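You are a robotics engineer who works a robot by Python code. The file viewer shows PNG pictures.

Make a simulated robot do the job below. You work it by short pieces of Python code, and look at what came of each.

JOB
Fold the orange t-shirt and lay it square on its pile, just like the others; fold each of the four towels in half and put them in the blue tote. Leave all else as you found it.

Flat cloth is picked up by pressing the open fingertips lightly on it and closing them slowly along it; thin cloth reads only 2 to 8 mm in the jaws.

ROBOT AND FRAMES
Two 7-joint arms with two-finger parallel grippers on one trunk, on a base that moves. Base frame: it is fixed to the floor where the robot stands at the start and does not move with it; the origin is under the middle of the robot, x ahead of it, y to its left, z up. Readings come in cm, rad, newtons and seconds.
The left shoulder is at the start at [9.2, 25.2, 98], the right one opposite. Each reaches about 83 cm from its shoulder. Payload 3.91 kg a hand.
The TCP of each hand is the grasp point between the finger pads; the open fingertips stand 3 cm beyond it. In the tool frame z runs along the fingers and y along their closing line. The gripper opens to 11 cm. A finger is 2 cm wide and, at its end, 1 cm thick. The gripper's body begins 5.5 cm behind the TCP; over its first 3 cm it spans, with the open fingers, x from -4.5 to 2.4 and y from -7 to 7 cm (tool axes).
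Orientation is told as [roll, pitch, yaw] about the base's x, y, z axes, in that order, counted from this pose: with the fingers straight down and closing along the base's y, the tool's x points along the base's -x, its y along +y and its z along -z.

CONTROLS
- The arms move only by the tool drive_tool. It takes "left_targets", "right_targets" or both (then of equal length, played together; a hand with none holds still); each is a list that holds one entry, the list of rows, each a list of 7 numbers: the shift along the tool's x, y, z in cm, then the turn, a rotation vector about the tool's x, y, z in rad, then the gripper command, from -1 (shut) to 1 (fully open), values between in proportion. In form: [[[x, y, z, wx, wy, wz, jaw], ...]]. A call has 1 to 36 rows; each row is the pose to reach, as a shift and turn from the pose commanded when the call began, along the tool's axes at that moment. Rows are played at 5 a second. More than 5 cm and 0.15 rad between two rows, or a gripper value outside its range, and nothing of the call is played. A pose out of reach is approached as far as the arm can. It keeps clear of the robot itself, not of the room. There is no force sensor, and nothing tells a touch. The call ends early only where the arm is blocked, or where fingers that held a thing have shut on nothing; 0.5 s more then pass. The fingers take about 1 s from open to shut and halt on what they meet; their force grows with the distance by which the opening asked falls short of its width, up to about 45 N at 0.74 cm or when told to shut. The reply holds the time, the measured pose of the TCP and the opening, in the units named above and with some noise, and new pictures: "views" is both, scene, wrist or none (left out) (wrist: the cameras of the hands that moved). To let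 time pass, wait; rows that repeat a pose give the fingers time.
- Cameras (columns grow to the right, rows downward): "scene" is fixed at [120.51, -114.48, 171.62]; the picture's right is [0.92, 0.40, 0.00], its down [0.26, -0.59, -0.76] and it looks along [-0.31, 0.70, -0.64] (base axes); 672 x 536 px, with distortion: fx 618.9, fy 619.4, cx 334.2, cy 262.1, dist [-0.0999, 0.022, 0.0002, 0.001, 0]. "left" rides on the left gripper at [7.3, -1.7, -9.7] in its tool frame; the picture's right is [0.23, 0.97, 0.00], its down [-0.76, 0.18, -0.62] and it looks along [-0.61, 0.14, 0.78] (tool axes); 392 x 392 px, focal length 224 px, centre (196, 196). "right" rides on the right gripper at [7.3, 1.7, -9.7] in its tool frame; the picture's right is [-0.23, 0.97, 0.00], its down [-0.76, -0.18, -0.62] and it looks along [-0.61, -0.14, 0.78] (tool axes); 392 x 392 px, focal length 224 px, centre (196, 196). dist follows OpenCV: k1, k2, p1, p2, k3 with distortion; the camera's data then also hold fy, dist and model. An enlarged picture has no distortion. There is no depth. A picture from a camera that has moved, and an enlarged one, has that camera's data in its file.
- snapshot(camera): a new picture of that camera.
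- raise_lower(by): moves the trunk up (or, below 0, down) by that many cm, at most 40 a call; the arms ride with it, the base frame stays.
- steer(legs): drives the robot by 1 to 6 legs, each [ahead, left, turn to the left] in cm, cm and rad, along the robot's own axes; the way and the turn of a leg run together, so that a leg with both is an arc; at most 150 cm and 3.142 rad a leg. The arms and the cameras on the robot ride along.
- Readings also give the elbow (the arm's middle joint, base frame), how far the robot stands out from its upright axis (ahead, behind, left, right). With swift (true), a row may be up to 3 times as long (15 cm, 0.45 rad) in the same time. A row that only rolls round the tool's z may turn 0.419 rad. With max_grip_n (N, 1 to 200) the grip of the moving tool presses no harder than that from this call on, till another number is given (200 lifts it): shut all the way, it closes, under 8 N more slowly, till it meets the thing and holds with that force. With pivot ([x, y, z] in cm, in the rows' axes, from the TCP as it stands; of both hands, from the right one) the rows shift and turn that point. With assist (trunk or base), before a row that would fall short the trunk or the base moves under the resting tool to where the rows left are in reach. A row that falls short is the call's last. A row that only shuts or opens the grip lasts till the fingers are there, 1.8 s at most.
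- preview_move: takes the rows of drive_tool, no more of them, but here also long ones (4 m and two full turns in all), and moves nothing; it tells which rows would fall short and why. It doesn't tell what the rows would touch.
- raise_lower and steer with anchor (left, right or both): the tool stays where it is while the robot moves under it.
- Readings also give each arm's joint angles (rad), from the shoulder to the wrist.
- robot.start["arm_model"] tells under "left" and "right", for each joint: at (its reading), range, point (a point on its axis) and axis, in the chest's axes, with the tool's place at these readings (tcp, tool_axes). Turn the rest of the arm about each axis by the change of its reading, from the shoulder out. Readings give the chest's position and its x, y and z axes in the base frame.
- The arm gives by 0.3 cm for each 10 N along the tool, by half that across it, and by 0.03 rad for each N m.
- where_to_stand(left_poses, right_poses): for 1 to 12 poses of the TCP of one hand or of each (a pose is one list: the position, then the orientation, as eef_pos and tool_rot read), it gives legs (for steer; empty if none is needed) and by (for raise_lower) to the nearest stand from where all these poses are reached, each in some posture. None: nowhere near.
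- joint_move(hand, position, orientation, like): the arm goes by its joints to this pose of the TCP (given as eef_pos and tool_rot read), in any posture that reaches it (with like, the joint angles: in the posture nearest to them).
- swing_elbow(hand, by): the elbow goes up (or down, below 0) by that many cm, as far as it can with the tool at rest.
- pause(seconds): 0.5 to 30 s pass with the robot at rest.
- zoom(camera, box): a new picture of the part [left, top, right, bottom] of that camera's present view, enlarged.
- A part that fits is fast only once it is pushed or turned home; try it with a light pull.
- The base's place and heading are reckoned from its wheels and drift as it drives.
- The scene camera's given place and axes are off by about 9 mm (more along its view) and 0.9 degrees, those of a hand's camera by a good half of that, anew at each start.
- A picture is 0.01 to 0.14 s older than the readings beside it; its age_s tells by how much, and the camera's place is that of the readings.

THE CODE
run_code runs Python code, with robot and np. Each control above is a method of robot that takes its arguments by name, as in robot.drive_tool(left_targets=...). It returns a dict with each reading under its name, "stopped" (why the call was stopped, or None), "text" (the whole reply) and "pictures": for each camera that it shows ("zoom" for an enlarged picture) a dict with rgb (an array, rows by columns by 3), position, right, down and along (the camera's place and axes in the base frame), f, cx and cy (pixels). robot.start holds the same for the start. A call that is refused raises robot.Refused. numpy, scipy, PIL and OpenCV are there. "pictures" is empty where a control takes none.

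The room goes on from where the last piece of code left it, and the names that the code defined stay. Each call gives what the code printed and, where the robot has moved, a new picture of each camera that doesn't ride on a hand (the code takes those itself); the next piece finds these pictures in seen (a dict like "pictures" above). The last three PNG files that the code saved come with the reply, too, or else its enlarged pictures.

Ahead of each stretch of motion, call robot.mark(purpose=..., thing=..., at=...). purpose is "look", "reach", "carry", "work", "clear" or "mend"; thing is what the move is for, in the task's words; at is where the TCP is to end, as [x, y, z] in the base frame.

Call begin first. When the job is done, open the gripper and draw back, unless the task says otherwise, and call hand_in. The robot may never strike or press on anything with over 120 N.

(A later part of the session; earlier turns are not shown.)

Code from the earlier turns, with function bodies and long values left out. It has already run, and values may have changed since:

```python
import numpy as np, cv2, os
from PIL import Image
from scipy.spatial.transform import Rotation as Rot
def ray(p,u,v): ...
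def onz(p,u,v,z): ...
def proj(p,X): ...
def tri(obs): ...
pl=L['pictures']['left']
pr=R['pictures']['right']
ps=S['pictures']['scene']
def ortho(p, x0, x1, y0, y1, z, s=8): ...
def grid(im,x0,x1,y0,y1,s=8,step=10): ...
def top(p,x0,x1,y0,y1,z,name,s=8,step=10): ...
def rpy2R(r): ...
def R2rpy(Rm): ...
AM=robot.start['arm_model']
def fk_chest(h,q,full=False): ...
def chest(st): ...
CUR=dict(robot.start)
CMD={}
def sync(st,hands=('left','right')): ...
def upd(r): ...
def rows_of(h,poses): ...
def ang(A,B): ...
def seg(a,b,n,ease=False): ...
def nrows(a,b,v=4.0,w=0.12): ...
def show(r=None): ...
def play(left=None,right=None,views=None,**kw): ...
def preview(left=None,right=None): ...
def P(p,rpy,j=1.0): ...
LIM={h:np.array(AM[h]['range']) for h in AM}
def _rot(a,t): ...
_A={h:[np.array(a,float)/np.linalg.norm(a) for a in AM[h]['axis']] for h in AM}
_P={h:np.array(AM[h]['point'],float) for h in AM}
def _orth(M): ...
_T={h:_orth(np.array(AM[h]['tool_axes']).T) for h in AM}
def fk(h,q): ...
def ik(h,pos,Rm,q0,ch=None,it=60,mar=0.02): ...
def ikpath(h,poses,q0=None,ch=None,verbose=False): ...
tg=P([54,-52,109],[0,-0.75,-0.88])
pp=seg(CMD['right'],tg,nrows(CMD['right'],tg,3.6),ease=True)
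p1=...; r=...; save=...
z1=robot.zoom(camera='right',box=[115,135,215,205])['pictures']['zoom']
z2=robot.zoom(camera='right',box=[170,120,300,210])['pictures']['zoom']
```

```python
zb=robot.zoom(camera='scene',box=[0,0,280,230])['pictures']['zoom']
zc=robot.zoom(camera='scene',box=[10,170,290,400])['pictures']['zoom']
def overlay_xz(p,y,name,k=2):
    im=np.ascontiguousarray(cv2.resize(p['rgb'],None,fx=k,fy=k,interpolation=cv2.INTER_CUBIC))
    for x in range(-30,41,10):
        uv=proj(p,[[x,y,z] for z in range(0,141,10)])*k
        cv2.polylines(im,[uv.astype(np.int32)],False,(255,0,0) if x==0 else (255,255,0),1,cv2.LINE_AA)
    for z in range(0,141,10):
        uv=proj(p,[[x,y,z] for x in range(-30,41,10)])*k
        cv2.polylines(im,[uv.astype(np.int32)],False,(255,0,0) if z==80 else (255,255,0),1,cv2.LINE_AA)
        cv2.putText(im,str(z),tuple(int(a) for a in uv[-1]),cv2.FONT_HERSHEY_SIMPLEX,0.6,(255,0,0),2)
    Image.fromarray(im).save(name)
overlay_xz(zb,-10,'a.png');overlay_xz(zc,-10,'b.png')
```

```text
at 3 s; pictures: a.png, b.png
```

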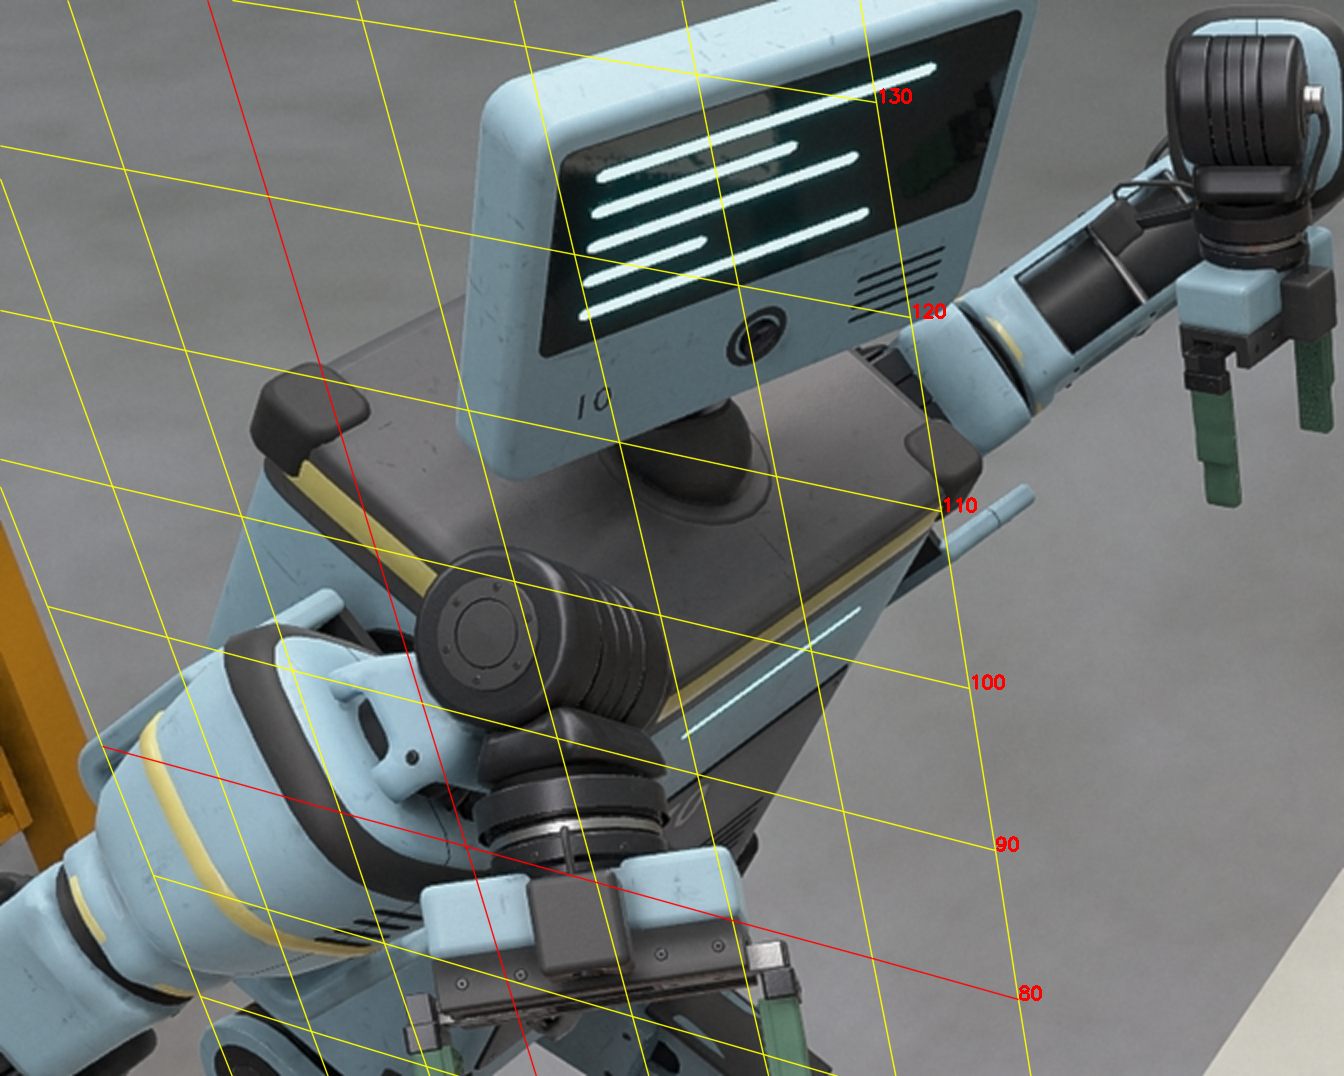

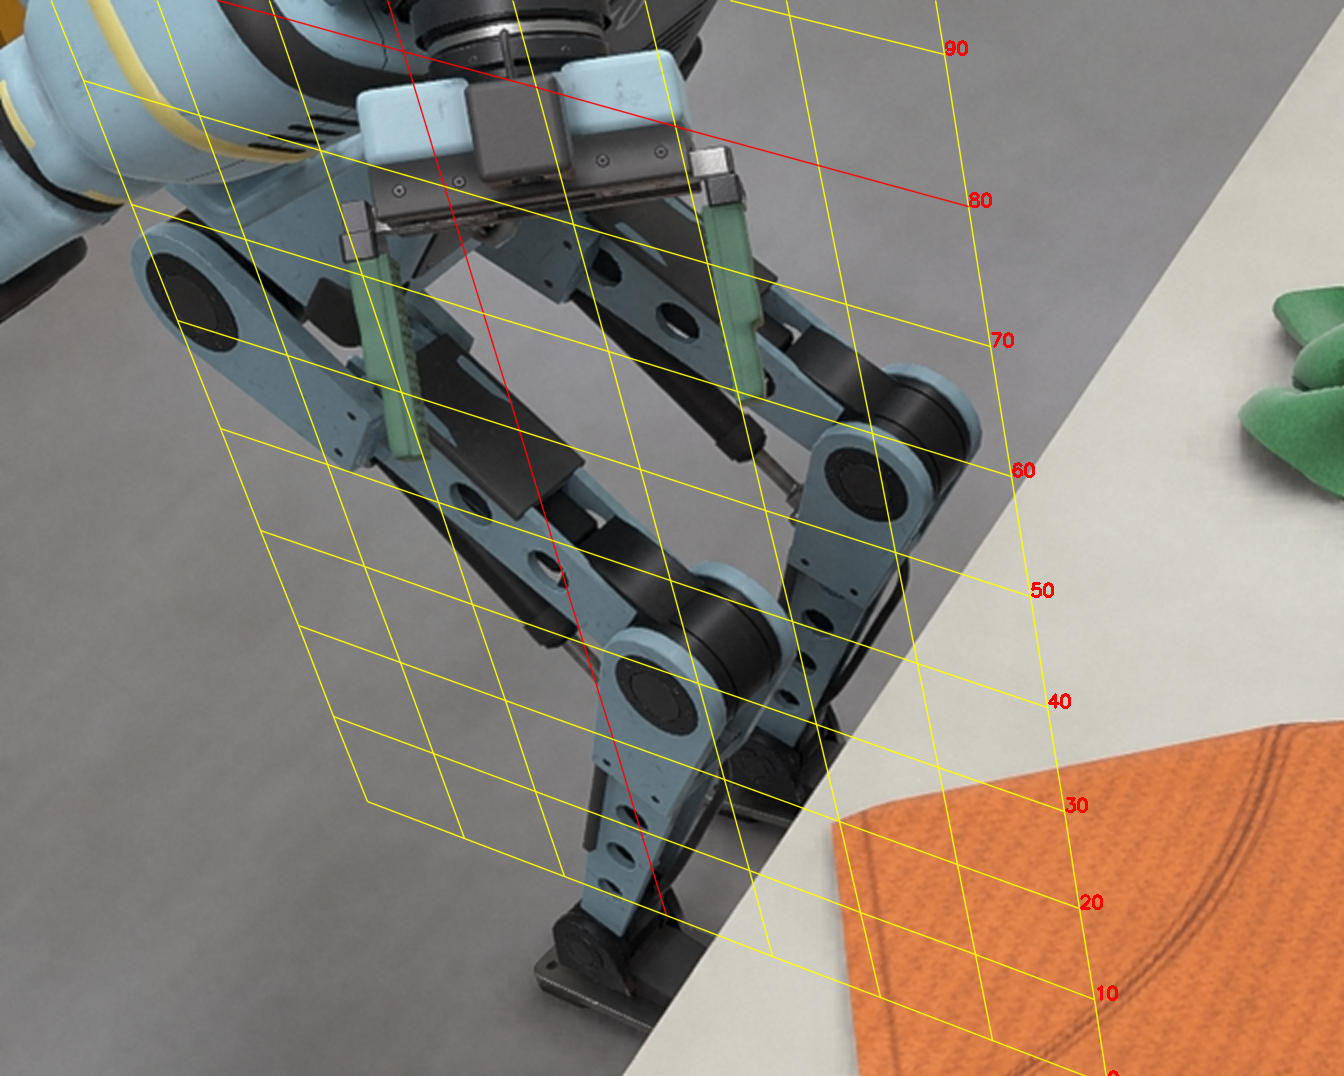

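```python
def ony(p,u,v,y):
    o,d=ray(p,u,v); return o+d*(y-o[1])/d[1]
for y in (10,13,16):
    print(y,[ony(zb,u/2,v/2,y) for u,v in ((982,465),(935,530),(850,665),(745,875))], ony(zc,700/2,40/2,y))
print('head',[ony(zb,u/2,v/2,y) for u,v,y in ((520,480,-14),(545,140,-14),(1035,10,14))])
print('knee',ony(zc,725/2,700/2,-15),ony(zc,980/2,430/2,15))
print('shoulder guard',ony(zb,1030/2,490/2,28))
# table leg foot in left cam and right cam
print(onz(pl,360/2,146/2,0),onz(pr,570/2,92/2,0), onz(p1,392-568/2,392-697/2,0))
# scale check: width of shirt body & table in the two cameras
def lined(a,b,c):
    d=(b-a)[:2]/np.linalg.norm((b-a)[:2]); e=(c-a)[:2]; return d[0]*e[1]-d[1]*e[0], np.arctan2(d[0],-d[1])
F=lambda u,v:(392-u/2,392-v/2)
for zt in (74,76,78,80):
    a,b=onz(ps,590/2,333/2,zt),onz(ps,50,535,zt)
    print(zt,'scene',[np.round(lined(a,b,onz(ps,u/2,v/2,zt))[0],1) for u,v in((297,1070),(968,1070),(1168,1070),(1158,417))],a,b,lined(a,b,a)[1])
    a2,b2=onz(p1,*F(518,783),zt),onz(p1,*F(560,440),zt)
    print(zt,'right',[np.round(lined(a2,b2,onz(p1,*F(u,v),zt))[0],1) for u,v in((288,783),(443,517),(0,622),(170,526),(0,577))],a2,b2,lined(a2,b2,a)[1],'offs',lined(a,b,a2)[0],lined(a,b,b2)[0])
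```

```text
10 [array([ 28.05,  10.  , 101.83]), array([23.91, 10.  , 96.9 ]), array([15.56, 10.  , 85.96]), array([ 2.9 , 10.  , 66.81])] [ 4.71 10.   70.46]
13 [array([ 25.82,  13.  , 100.14]), array([21.58, 13.  , 95.1 ]), array([13.03, 13.  , 83.9 ]), array([ 0.07, 13.  , 64.28])] [ 1.92 13.   68.02]
16 [array([23.59, 16.  , 98.46]), array([19.26, 16.  , 93.3 ]), array([10.5 , 16.  , 81.83]), array([-2.76, 16.  , 61.76])] [-0.87 16.   65.58]
head [array([ 16.51, -14.  , 108.99]), array([ 23.67, -14.  , 127.36]), array([ 32.82,  14.  , 126.74])]
knee [ 17.3  -15.    36.02] [18.57 15.   37.1 ]
shoulder guard [18.28 28.   90.63]
[51.11 23.63  0.  ] [51.06 22.37  0.  ] [  74.15 -152.86   -0.  ]
74 scene [np.float64(15.6), np.float64(68.0), np.float64(84.0), np.float64(82.5)] [45.05 27.53 74.  ] [ 58.99 -91.36  74.  ] 0.11672825536292754
74 right [np.float64(18.5), np.float64(18.7), np.float64(80.6), np.float64(79.5), np.float64(100.1)] [ 58.8  -69.51  74.  ] [  70.08 -156.68   74.  ] 0.12877598110201766 offs 2.3503395643811373 3.4092589458100093
76 scene [np.float64(15.3), np.float64(66.6), np.float64(82.3), np.float64(80.8)] [46.6  24.62 76.  ] [ 60.25 -91.83  76.  ] 0.11672825536292741
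76 right [np.float64(17.5), np.float64(17.7), np.float64(76.2), np.float64(75.2), np.float64(94.7)] [ 58.19 -68.01  76.  ] [  68.88 -150.49   76.  ] 0.12877598110201782 offs 0.7304146197787862 1.7323415694838467
78 scene [np.float64(15.0), np.float64(65.3), np.float64(80.6), np.float64(79.1)] [48.14 21.71 78.  ] [ 61.51 -92.31  78.  ] 0.11672825536292736
78 right [np.float64(16.5), np.float64(16.7), np.float64(71.9), np.float64(71.0), np.float64(89.3)] [ 57.59 -66.52  78.  ] [  67.67 -144.3    78.  ] 0.1287759811020178 offs -0.8895103248235632 0.05542419315765912
80 scene [np.float64(14.7), np.float64(63.9), np.float64(78.9), np.float64(77.4)] [49.69 18.8  80.  ] [ 62.77 -92.78  80.  ] 0.11672825536292734
80 right [np.float64(15.5), np.float64(15.7), np.float64(67.6), np.float64(66.7), np.float64(84.0)] [ 56.99 -65.02  80.  ] [  66.46 -138.12   80.  ] 0.1287759811020177 offs -2.509435269425916 -1.621493183168532
at 3 s; pictures: none, as the robot has not moved
```

```python
za=robot.zoom(camera='scene',box=[450,350,590,500])['pictures']['zoom']
zb2=robot.zoom(camera='scene',box=[255,160,395,300])['pictures']['zoom']
zc2=robot.zoom(camera='scene',box=[395,170,540,315])['pictures']['zoom']
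save(za,'a.png',1.5,False);save(zb2,'b.png',2,False);save(zc2,'c.png',2,False)
G=lambda u,v:(392-u/1.5,392-v/1.5)
for zt in (82,83,84):
    print(zt,[onz(z1,*G(u,v),zt) for u,v in ((92,322),(160,357),(383,352),(495,322),(520,190),(215,208))])
print([onz(z1,*G(u,v),79) for u,v in ((160,385),(378,388),(497,355),(268,505))])
```

```text
82 [array([ 100.72, -122.04,   82.  ]), array([  91.35, -115.41,   82.  ]), array([  76.33, -117.57,   82.  ]), array([  70.72, -123.54,   82.  ]), array([  77.06, -158.8 ,   82.  ]), array([ 106.25, -155.69,   82.  ])]
83 [array([  98.9 , -119.29,   83.  ]), array([  89.85, -112.88,   83.  ]), array([  75.35, -114.97,   83.  ]), array([  69.93, -120.74,   83.  ]), array([  76.05, -154.79,   83.  ]), array([ 104.24, -151.78,   83.  ])]
84 [array([  97.08, -116.53,   84.  ]), array([  88.35, -110.35,   84.  ]), array([  74.36, -112.37,   84.  ]), array([  69.14, -117.93,   84.  ]), array([  75.04, -150.77,   84.  ]), array([ 102.22, -147.87,   84.  ])]
[array([  93.07, -117.7 ,   79.  ]), array([  77.49, -118.9 ,   79.  ]), array([  71.38, -125.44,   79.  ]), array([  78.08, -101.93,   79.  ])]
at 3 s; pictures: a.png, b.png, c.png
```

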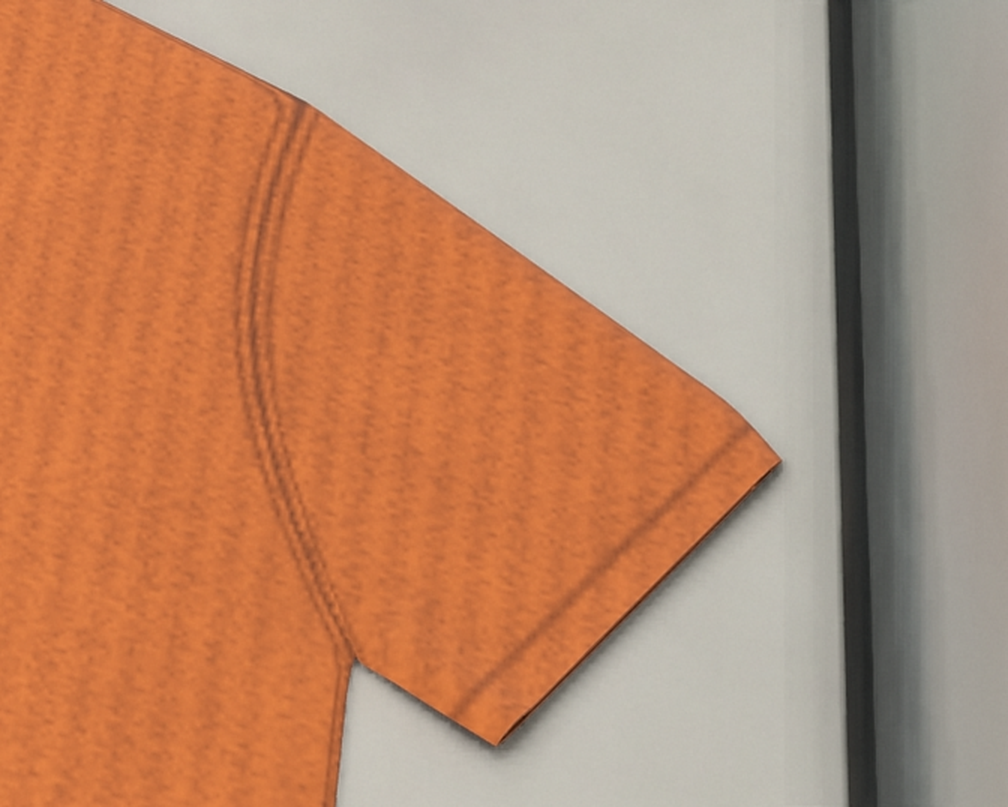

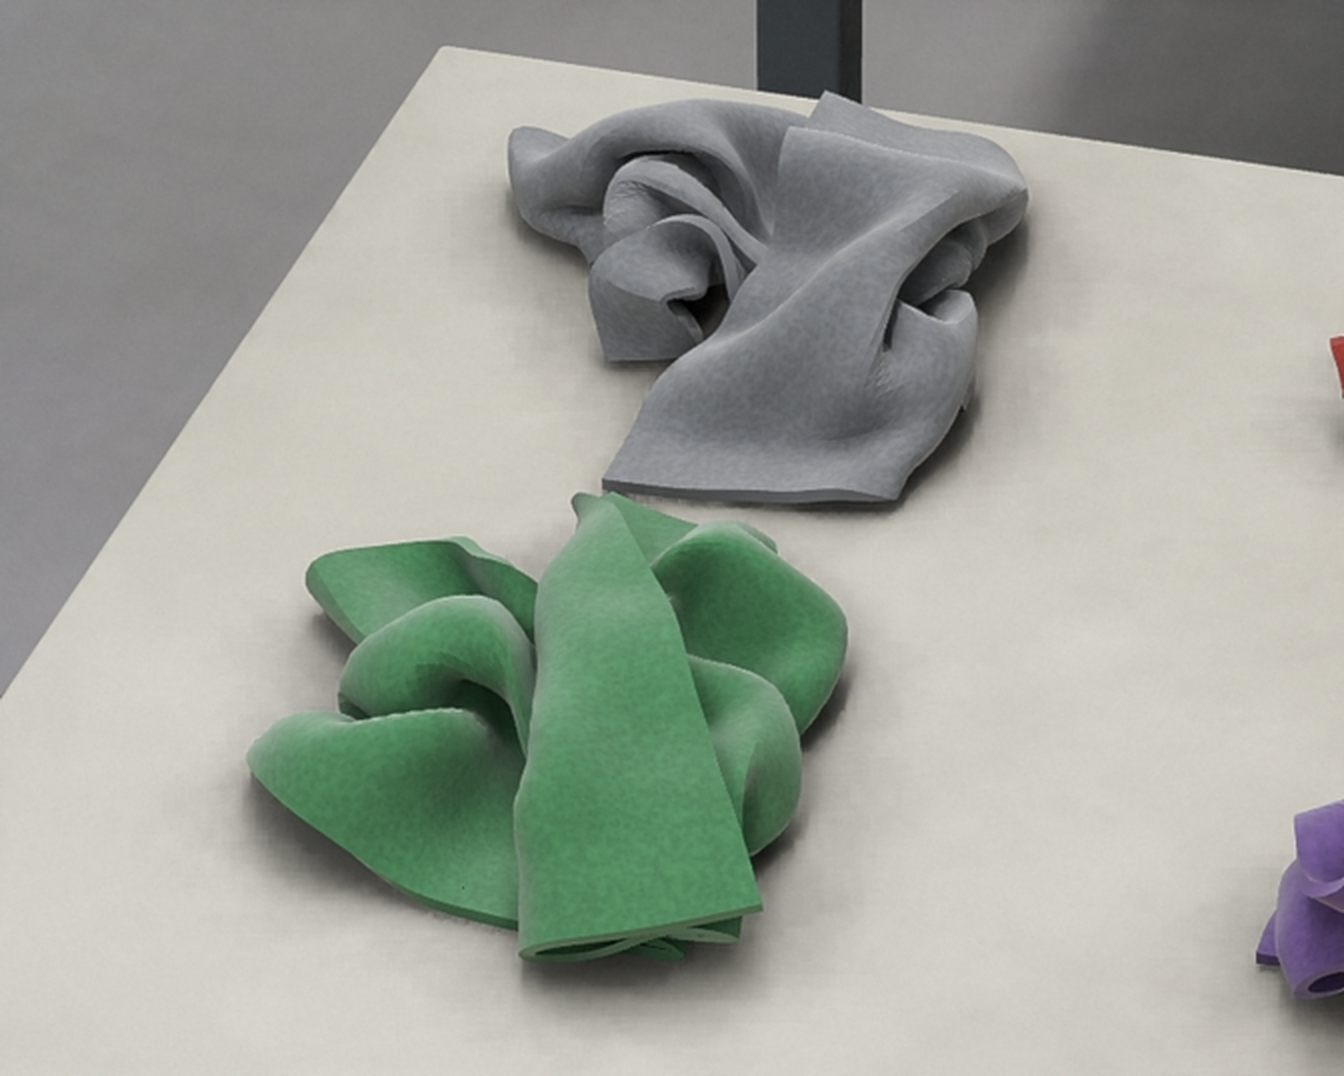

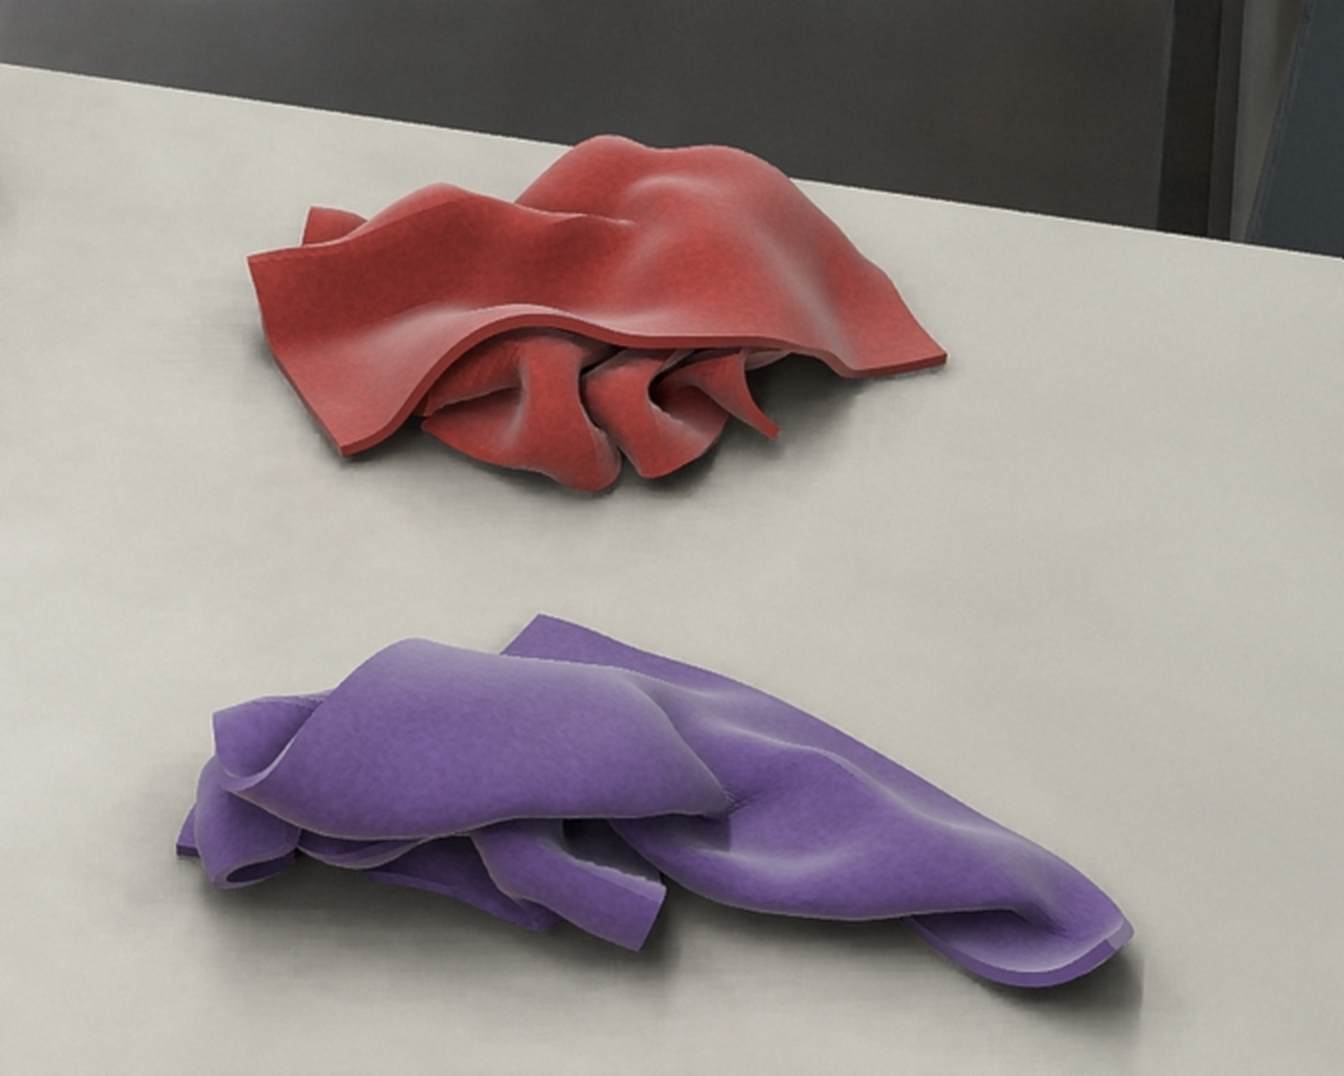

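```python
TO=np.array([48.3,21.3]); TH=0.12; ZT=78.5
def t2b(d,s,z=None):
    v=TO+d*np.array([np.cos(TH),np.sin(TH)])+s*np.array([-np.sin(TH),np.cos(TH)])
    return v if z is None else np.r_[v,z]
def b2t(p):
    e=np.array(p)[:2]-TO
    v=np.array([e@[np.cos(TH),np.sin(TH)],e@[-np.sin(TH),np.cos(TH)]])
    return v if len(p)==2 else np.r_[v,p[2]]
for n,(u,v) in dict(corner=(590,333),corner2=(1158,417),edge_near=(100,1070),edge_far=(1168,1070),slvN1=(363,696),slvN2=(378,821),pitN=(431,816),shN=(556,655),colN=(698,640),colF=(845,669),shF=(968,738),slvF1=(1144,872),slvF2=(1037,981),pitF=(984,947),botN=(297,1070),botF=(968,1070)).items():
    print(n,b2t(onz(ps,u/2,v/2,ZT)))
print(b2t([78.08,-101.93]))
def leg_to(xy,hd):
    x,y,h=CUR['robot x, y, heading']; dth=hd-h
    e=np.array(xy)-[x,y]; a=h+dth/2
    v=np.array([e@[np.cos(a),np.sin(a)],e@[-np.sin(a),np.cos(a)]])/np.sinc(dth/2/np.pi)
    return [float(v[0]),float(v[1]),float(dth)]
def steer_to(d,s,dh=0,**kw):
    r=robot.steer(legs=[leg_to(t2b(d,s),TH+dh)],**kw); upd(r); sync(r)
    if r['stopped']: print('STOPPED',r['text'])
    print('base in table frame',b2t(r['robot x, y, heading'][:2]),r['robot x, y, heading'][2]-TH)
    return r
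robot.mark(purpose='reach',thing='orange t-shirt',at=list(map(float,t2b(7,-150,109))))
r=steer_to(-46,-97); show()
p2=robot.snapshot(camera='right')['pictures']['right']; p2l=robot.snapshot(camera='left')['pictures']['left']
save(p2,'a.png');save(p2l,'b.png')
```

```text
corner [ 0.19 -0.34 78.5 ]
corner2 [78.9   2.15 78.5 ]
edge_near [  -0.18 -114.53   78.5 ]
edge_far [ 80.05 -89.84  78.5 ]
slvN1 [  1.62 -72.44  78.5 ]
slvN2 [ 10.09 -85.87  78.5 ]
pitN [ 14.52 -83.88  78.5 ]
shN [ 18.26 -61.31  78.5 ]
colN [ 31.78 -54.9   78.5 ]
colF [ 47.39 -54.55  78.5 ]
shF [ 60.67 -60.19  78.5 ]
slvF1 [ 77.74 -71.36  78.5 ]
slvF2 [ 69.34 -84.77  78.5 ]
pitF [ 64.73 -82.79  78.5 ]
botN [  14.74 -109.44   78.5 ]
botF [ 64.79 -94.03  78.5 ]
[  14.81 -125.91]
base in table frame [-46.28 -97.1 ] -0.006999999999999992
left [ 48.14 -49.17 103.33] [ 0.01 -0.    0.12] gap 11.02 err [0. 0. 0.] q [ 2.84  1.03 -1.48  2.08  2.19 -1.94  1.19] elb [ 32.5  -25.81 109.7 ]
right [  73.28 -126.17  108.97] [ 0.   -0.75 -0.76] gap 11.02 err [0. 0. 0.] q [ 2.81  1.16 -1.56  1.68 -2.04  1.88 -2.  ] elb [  42.19 -132.3   106.91]
t 10.7 base [13.98, -80.64, 0.113] chest [21.28, -79.77, 99.2] stopped None
at 11 s; pictures: scene, a.png, b.png
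```

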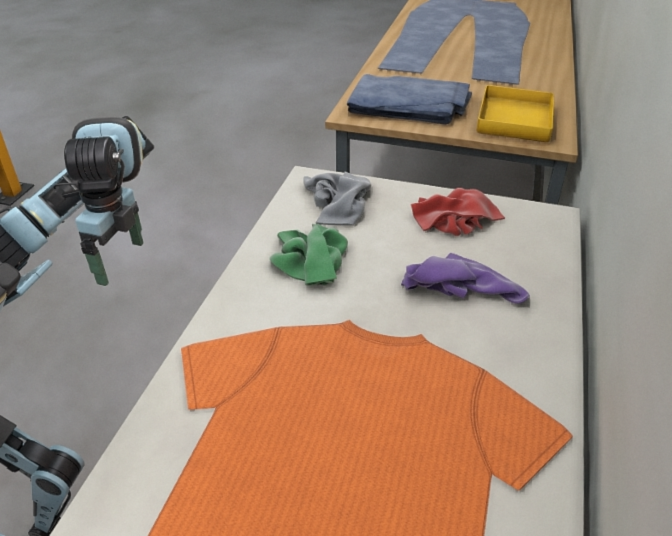

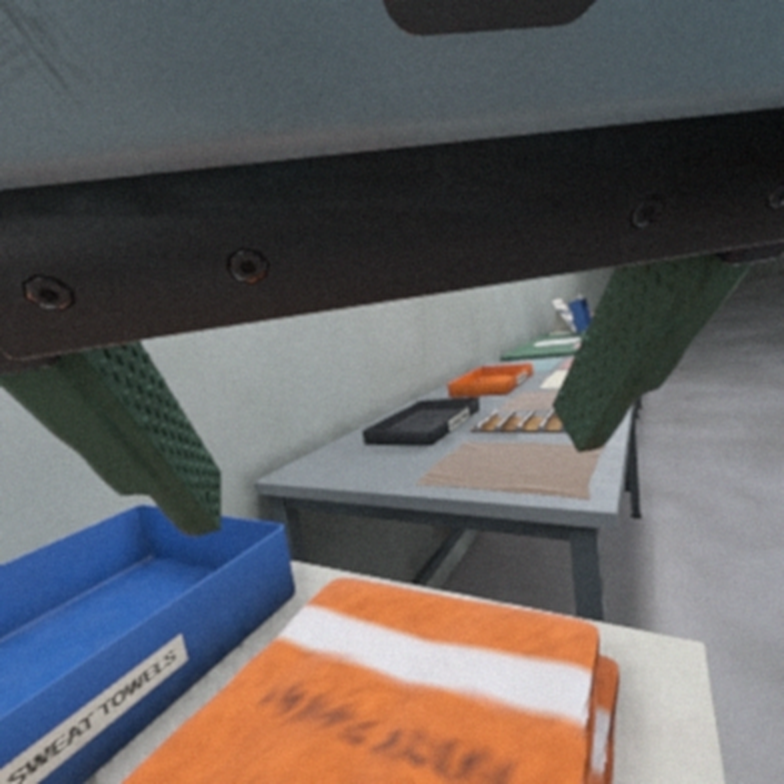

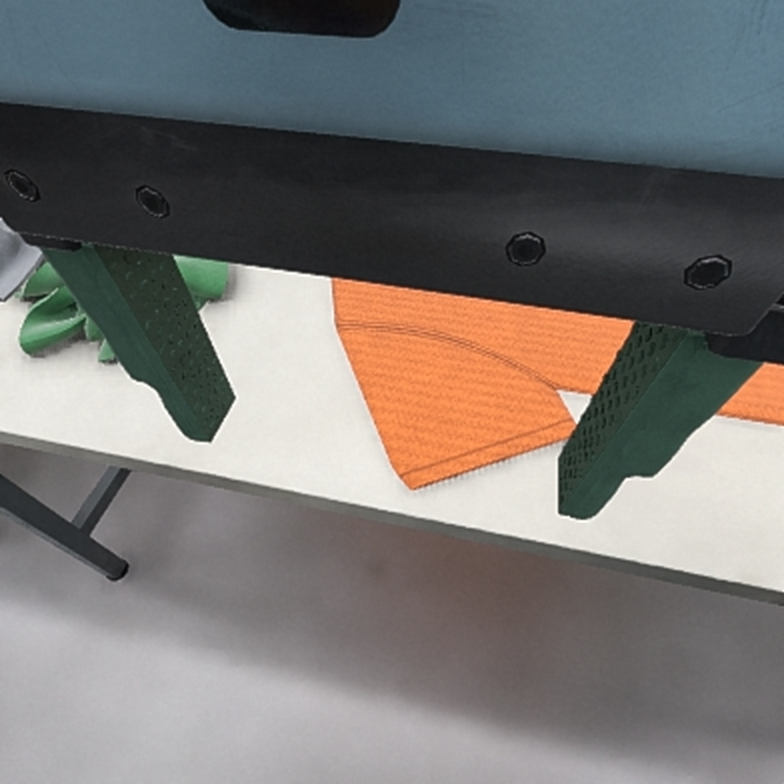

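```python
def T(d,s,z,rpy=(0,0,0),j=1.0):
    return (t2b(d,s,z),Rot.from_euler('z',TH).as_matrix()@rpy2R(rpy),float(j))
def jaw(cm): return cm/5.5-1
def camtool(h,p,st):
    Rm=rpy2R(st[h+'_tool_rot']); pos=np.array(st[h+'_eef_pos'])
    return Rm.T@(p['position']-pos),Rm.T@np.array([p['right'],p['down'],p['along']]).T
CT={'left':camtool('left',p2l,CUR),'right':camtool('right',p2,CUR)}
print(CT)
def camat(h,pose):
    A=pose[1]@CT[h][1]
    return dict(position=pose[0]+pose[1]@CT[h][0],right=A[:,0],down=A[:,1],along=A[:,2],f=223.5,cx=196,cy=196)
pile=[t2b(d,s,82) for d,s in((8,-138),(40,-138),(40,-178),(8,-178),(15,-126))]
for tg in (T(12,-140,110,(0,-0.1,-0.6)),T(12,-138,110,(0,-0.15,-0.7)),T(10,-140,112,(0,-0.1,-0.8)),T(12,-142,108,(0,-0.15,-0.8))):
    pp=seg(CMD['right'],tg,nrows(CMD['right'],tg))
    print((392-proj(camat('right',tg),pile)).round().tolist(),ikpath('right',pp))
```

```text
{'left': (array([ 7.39, -1.69, -9.57]), array([[ 0.22, -0.76, -0.61],
       [ 0.97,  0.17,  0.14],
       [-0.  , -0.62,  0.78]])), 'right': (array([ 7.31,  1.64, -9.79]), array([[-0.23, -0.76, -0.61],
       [ 0.97, -0.18, -0.14],
       [ 0.  , -0.62,  0.78]]))}
[[212.0, 368.0], [89.0, 234.0], [215.0, 148.0], [327.0, 201.0], [103.0, 412.0]] (array([ 2.88,  0.74, -1.77,  0.97, -1.39,  1.99, -2.33]), np.float64(0.0027356751462761916), array([  49.22, -122.28,  113.91]))
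[[226.0, 364.0], [87.0, 245.0], [204.0, 154.0], [315.0, 195.0], [120.0, 422.0]] (array([ 2.85,  0.74, -1.7 ,  1.07, -1.44,  1.99, -2.15]), np.float64(0.0027359471114137427), array([  49.37, -122.43,  113.51]))
[[204.0, 358.0], [62.0, 256.0], [177.0, 152.0], [284.0, 189.0], [107.0, 424.0]] (array([ 2.95,  0.77, -1.81,  1.04, -1.35,  1.99, -2.1 ]), np.float64(1.2745672903587266), array([  47.77, -123.22,  114.86]))
[[214.0, 393.0], [50.0, 267.0], [179.0, 155.0], [296.0, 192.0], [91.0, 486.0]] (array([ 2.81,  0.81, -1.68,  1.06, -1.5 ,  1.98, -2.13]), np.float64(0.002661216463268474), array([  49.06, -124.08,  111.92]))
at 11 s; pictures: none, as the robot has not moved
```

```python
tr=T(12,-136,110,(0,-0.12,-0.62),jaw(11)); tl=T(2,-75,97,(0,0,0),jaw(11))
n=max(nrows(CMD['right'],tr,3.6,0.11),nrows(CMD['left'],tl))
pr_=seg(CMD['right'],tr,n,True); pl_=seg(CMD['left'],tl,n,True)
r=preview(pl_,pr_)
if 'would fall short' not in r['text']:
    robot.mark(purpose='reach',thing='orange t-shirt',at=list(map(float,tr[0])))
    r=play(pl_,pr_,views='wrist'); show()
    p3=r['pictures']['right']; p3l=r['pictures']['left']
    save(p3,'a.png',2.5);save(p3l,'b.png',2.5)
```

```text
every row is in reach
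left [ 59.28 -52.94  97.  ] [0.01 0.   0.12] gap 11.02 err [ 0.02 -0.02  0.  ] q [ 2.66  0.81 -1.58  1.85  1.95 -1.78  1.08] elb [ 39.98 -29.99 108.59]
right [  76.49 -112.35  110.03] [-0.   -0.12 -0.5 ] gap 11.02 err [-0.   -0.06  0.03] q [ 2.83  0.72 -1.66  1.07 -1.42  2.01 -2.18] elb [  50.   -121.6   113.41]
t 12.5 base [13.97, -80.65, 0.113] chest [21.26, -79.77, 99.16] stopped None
at 12 s; pictures: scene, a.png, b.png
```

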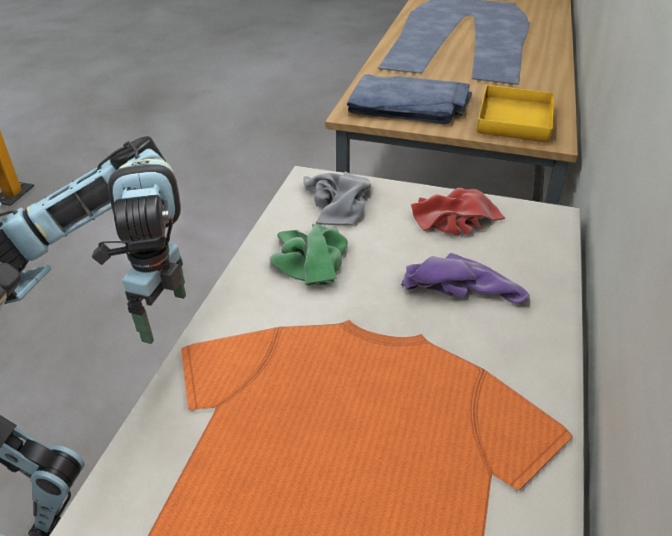

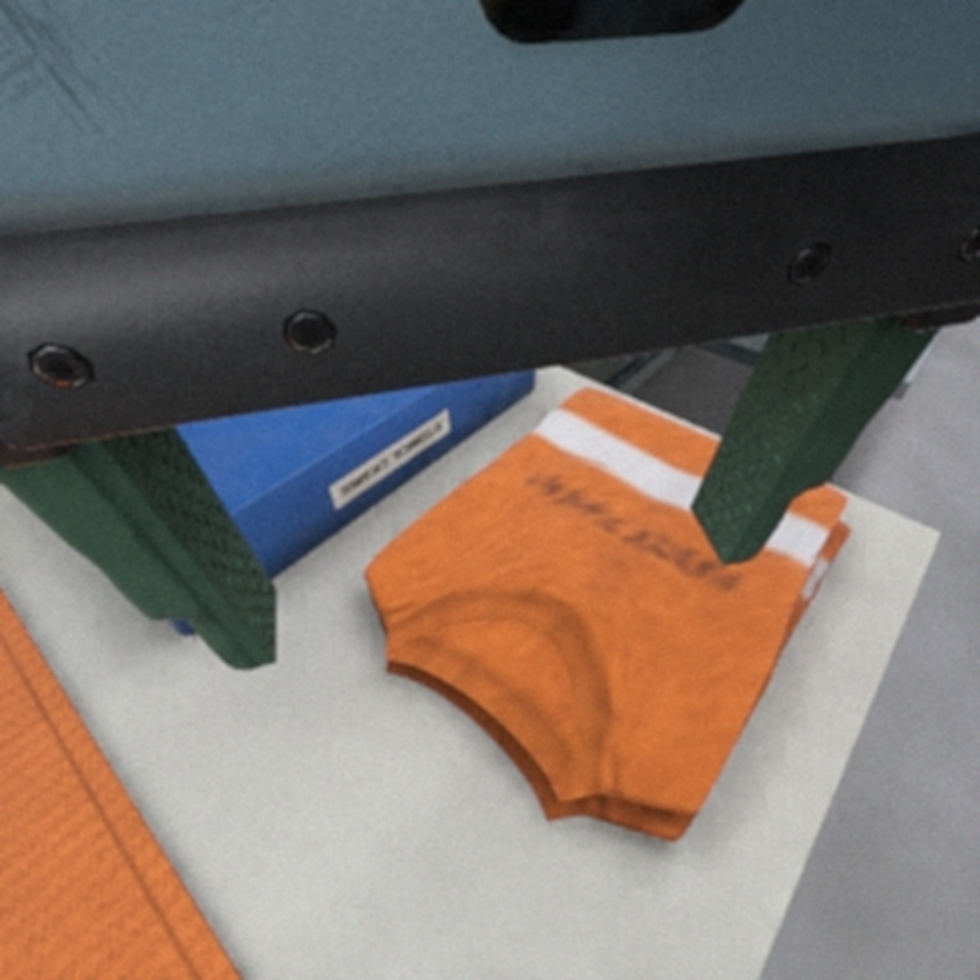

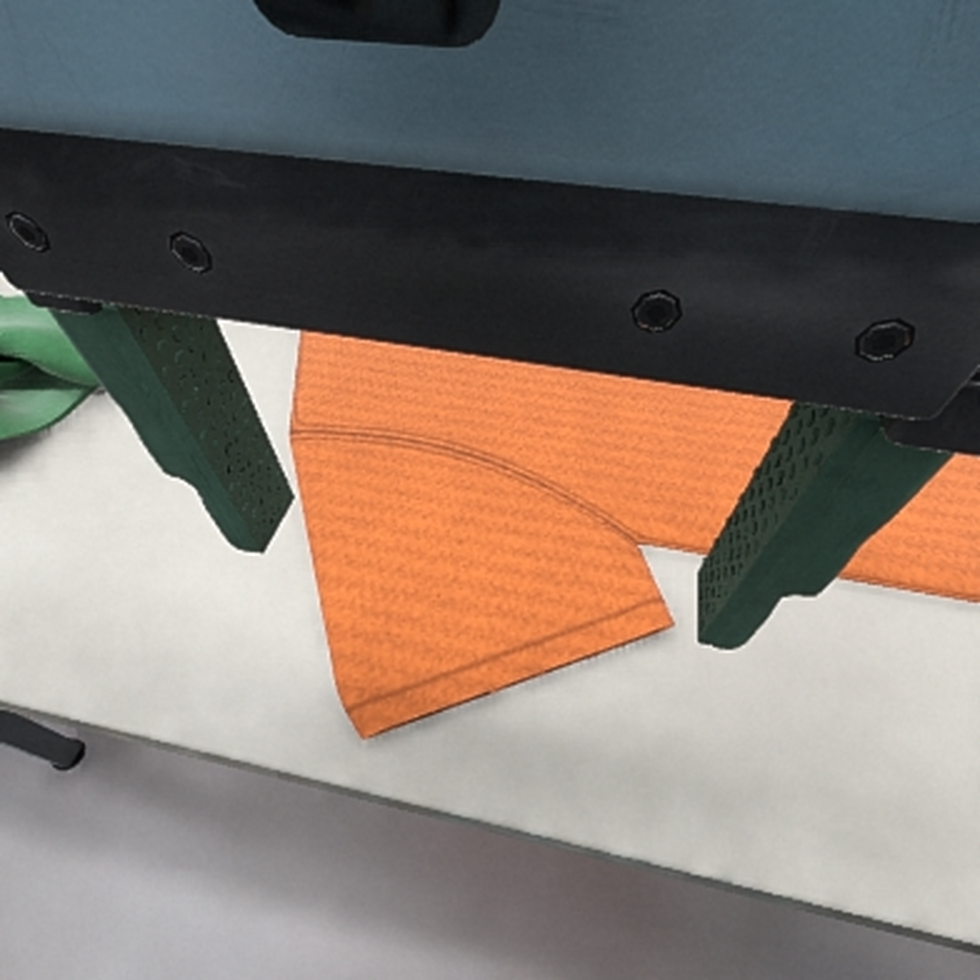

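```python
def Fk(k): return lambda u,v:(392-u/k,392-v/k)
F2,F25=Fk(2),Fk(2.5)
def tt(*obs):
    X,res=tri(obs); return b2t(X),np.round(res,2)
print('sleeve tip',tt((p2l,*F2(413,490)),(p3l,*F25(364,738))))
print('pit',tt((p2l,*F2(557,390)),(p3l,*F25(639,543))))
print('shoulder',tt((p2l,*F2(336,326)),(p3l,*F25(291,434))))
print('sleeve tip + scene',tt((ps,363/2,696/2),(p3l,*F25(364,738))))
print('pit + scene',tt((ps,431/2,816/2),(p3l,*F25(639,543))))
print('table corner R',tt((p2,*F2(704,643)),(p3,*F25(938,531))))
print('stripe far',tt((p2,*F2(280,637)),(p3,*F25(535,432))))
print('stripe far+p1',tt((z1,*G(191,230)),(p3,*F25(535,432))))
print('collar near',tt((z1,*G(383,352)),(p3,*F25(560,800))))
print('collar far',tt((z1,*G(160,357)),(p3,*F25(387,655))))
print('collar near low',tt((z1,*G(378,388)),(p3,*F25(549,820))))
def orthoT(p,d0,d1,s0,s1,z,s=10):
    ds=d1-(np.arange(int((d1-d0)*s))+0.5)/s; ss=s1-(np.arange(int((s1-s0)*s))+0.5)/s
    Sg,Dg=np.meshgrid(ss,ds)
    X=TO[0]+Dg*np.cos(TH)-Sg*np.sin(TH); Y=TO[1]+Dg*np.sin(TH)+Sg*np.cos(TH)
    Pp=np.stack([X.ravel(),Y.ravel(),np.full(X.size,z)],1)
    uv=(proj(p,Pp)-0.5).astype(np.float32)
    dz=(Pp-np.array(p['position']))@np.array(p['along']); uv[dz<1]=-10
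    if p.get('dist') is not None:
        rr=np.linalg.norm(np.cross(Pp-np.array(p['position']),p['along']),axis=1)/np.maximum(dz,1e-3); uv[rr>0.9]=-10
    return cv2.remap(np.ascontiguousarray(p['rgb']),uv[:,0].reshape(X.shape),uv[:,1].reshape(X.shape),cv2.INTER_CUBIC)
def topT(p,d0,d1,s0,s1,z,name,s=10,step=5):
    im=grid(orthoT(p,d0,d1,s0,s1,z,s),d0,d1,s0,s1,s,step); Image.fromarray(im).save(name); return im
_=topT(p3,-5,60,-195,-115,82,'a.png',s=14)
_=topT(p3l,-5,35,-105,-50,78.5,'b.png',s=18)
```

```text
sleeve tip (array([  0.05, -69.56,  80.35]), array([0.02, 0.02]))
pit (array([ 13.67, -80.97,  79.56]), array([0.05, 0.05]))
shoulder (array([ 17.22, -57.81,  79.91]), array([0.08, 0.08]))
sleeve tip + scene (array([  0.39, -69.28,  75.79]), array([1.05, 1.05]))
pit + scene (array([ 14.45, -82.14,  77.33]), array([1.03, 1.03]))
table corner R (array([  -1.46, -178.8 ,   80.95]), array([0.15, 0.15]))
stripe far (array([  31.04, -163.44,   84.99]), array([0.09, 0.09]))
stripe far+p1 (array([  31.6 , -163.91,   84.68]), array([0.24, 0.24]))
collar near (array([  10.71, -139.75,   82.55]), array([0.13, 0.13]))
collar far (array([  25.62, -139.36,   82.54]), array([0.09, 0.09]))
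collar near low (array([  10.96, -138.95,   80.5 ]), array([0.28, 0.28]))
at 12 s; pictures: a.png, b.png
```

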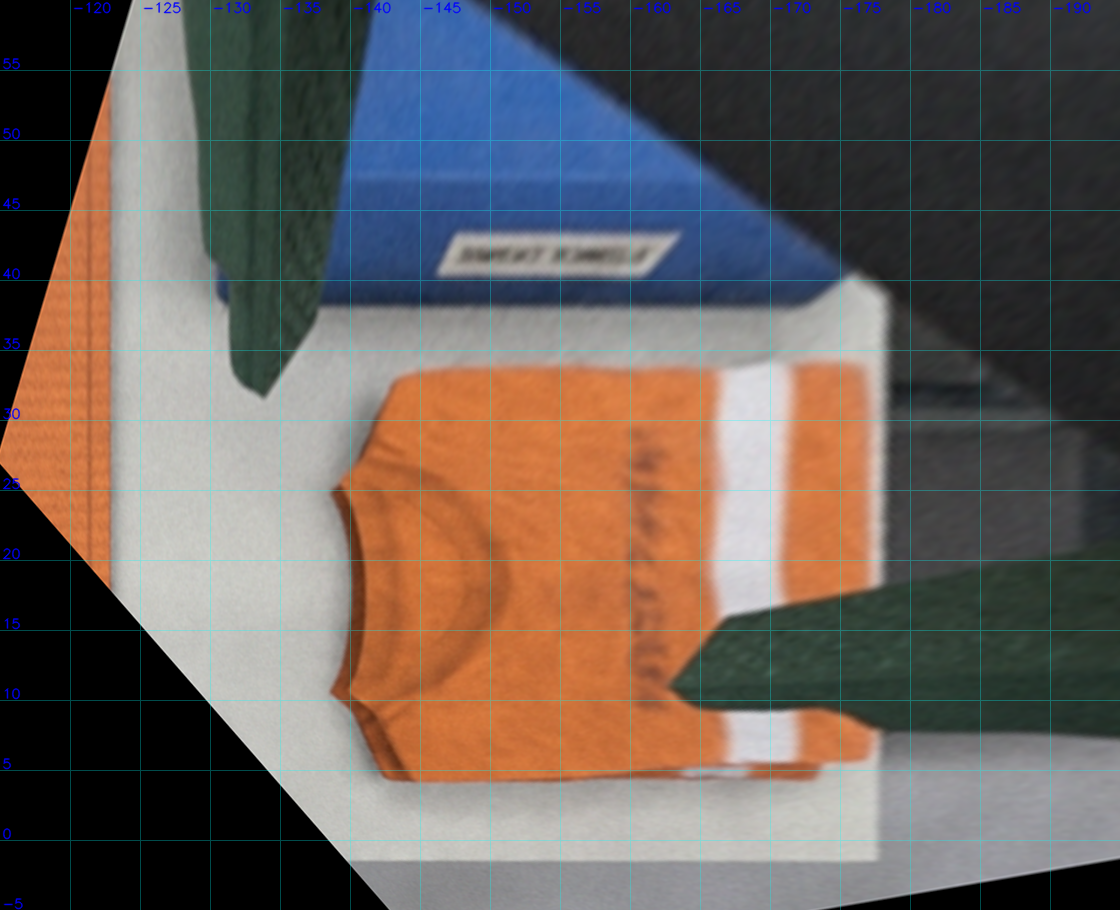

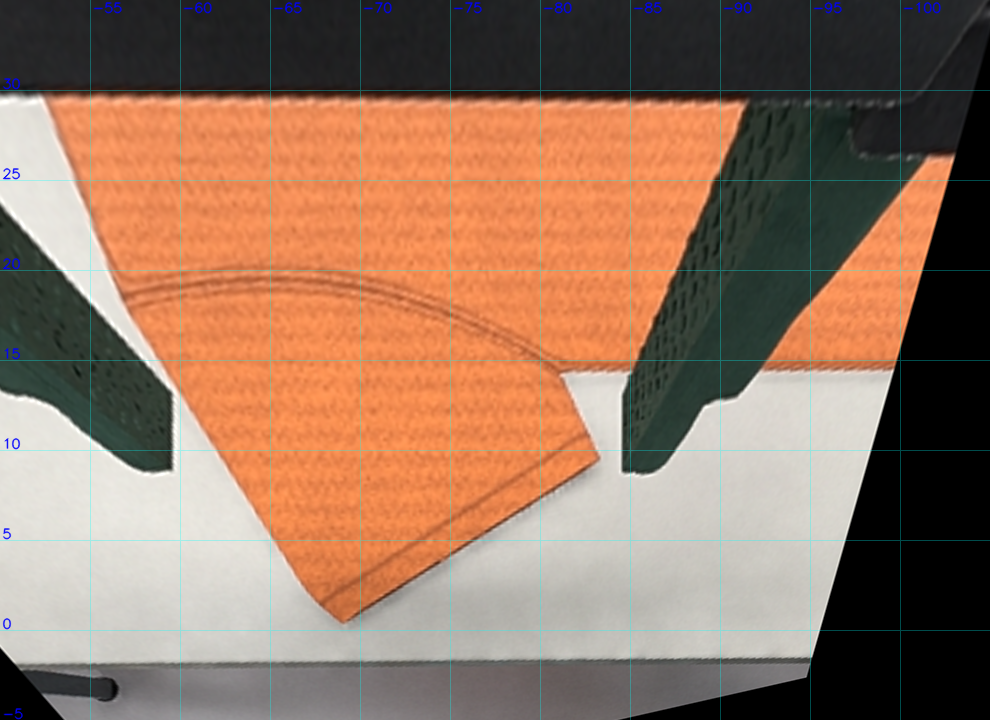

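```python
ZT=80.0
print('hem',[b2t(onz(p3,*F25(u,v),ZT)) for u,v in ((0,588),(243,979))])
tr=T(15.3,-117.5,88.5,(0,0,0),jaw(6)); tl=T(4.0,-71.0,88.5,(0,0,0),jaw(6))
n=max(nrows(CMD['right'],tr,3.4,0.11),nrows(CMD['left'],tl))
pr_=seg(CMD['right'],tr,n,True); pl_=seg(CMD['left'],tl,n,True)
r=preview(pl_,pr_)
if 'would fall short' not in r['text']:
    robot.mark(purpose='reach',thing='orange t-shirt',at=list(map(float,tr[0])))
    r=play(pl_,pr_,views='wrist'); show()
    p4=r['pictures']['right']; p4l=r['pictures']['left']
    save(p4,'a.png',2.5);save(p4l,'b.png',2.5)
```

```text
hem [array([  57.27, -122.49,   80.  ]), array([  18.48, -122.56,   80.  ])]
every row is in reach
left [ 60.77 -48.74  88.52] [0.   0.   0.12] gap 5.98 err [-0.   -0.03  0.02] q [ 2.49  0.92 -1.64  1.89  1.78 -1.67  0.98] elb [ 38.7  -27.49 104.11]
right [ 77.58 -93.45  88.51] [-0.    0.    0.12] gap 5.98 err [0.02 0.07 0.01] q [ 2.43  0.54 -1.64  1.34 -1.4   1.66 -2.35] elb [  56.51 -115.7   104.41]
t 14.7 base [13.98, -80.65, 0.113] chest [21.23, -79.76, 99.27] stopped None
at 15 s; pictures: scene, a.png, b.png
```

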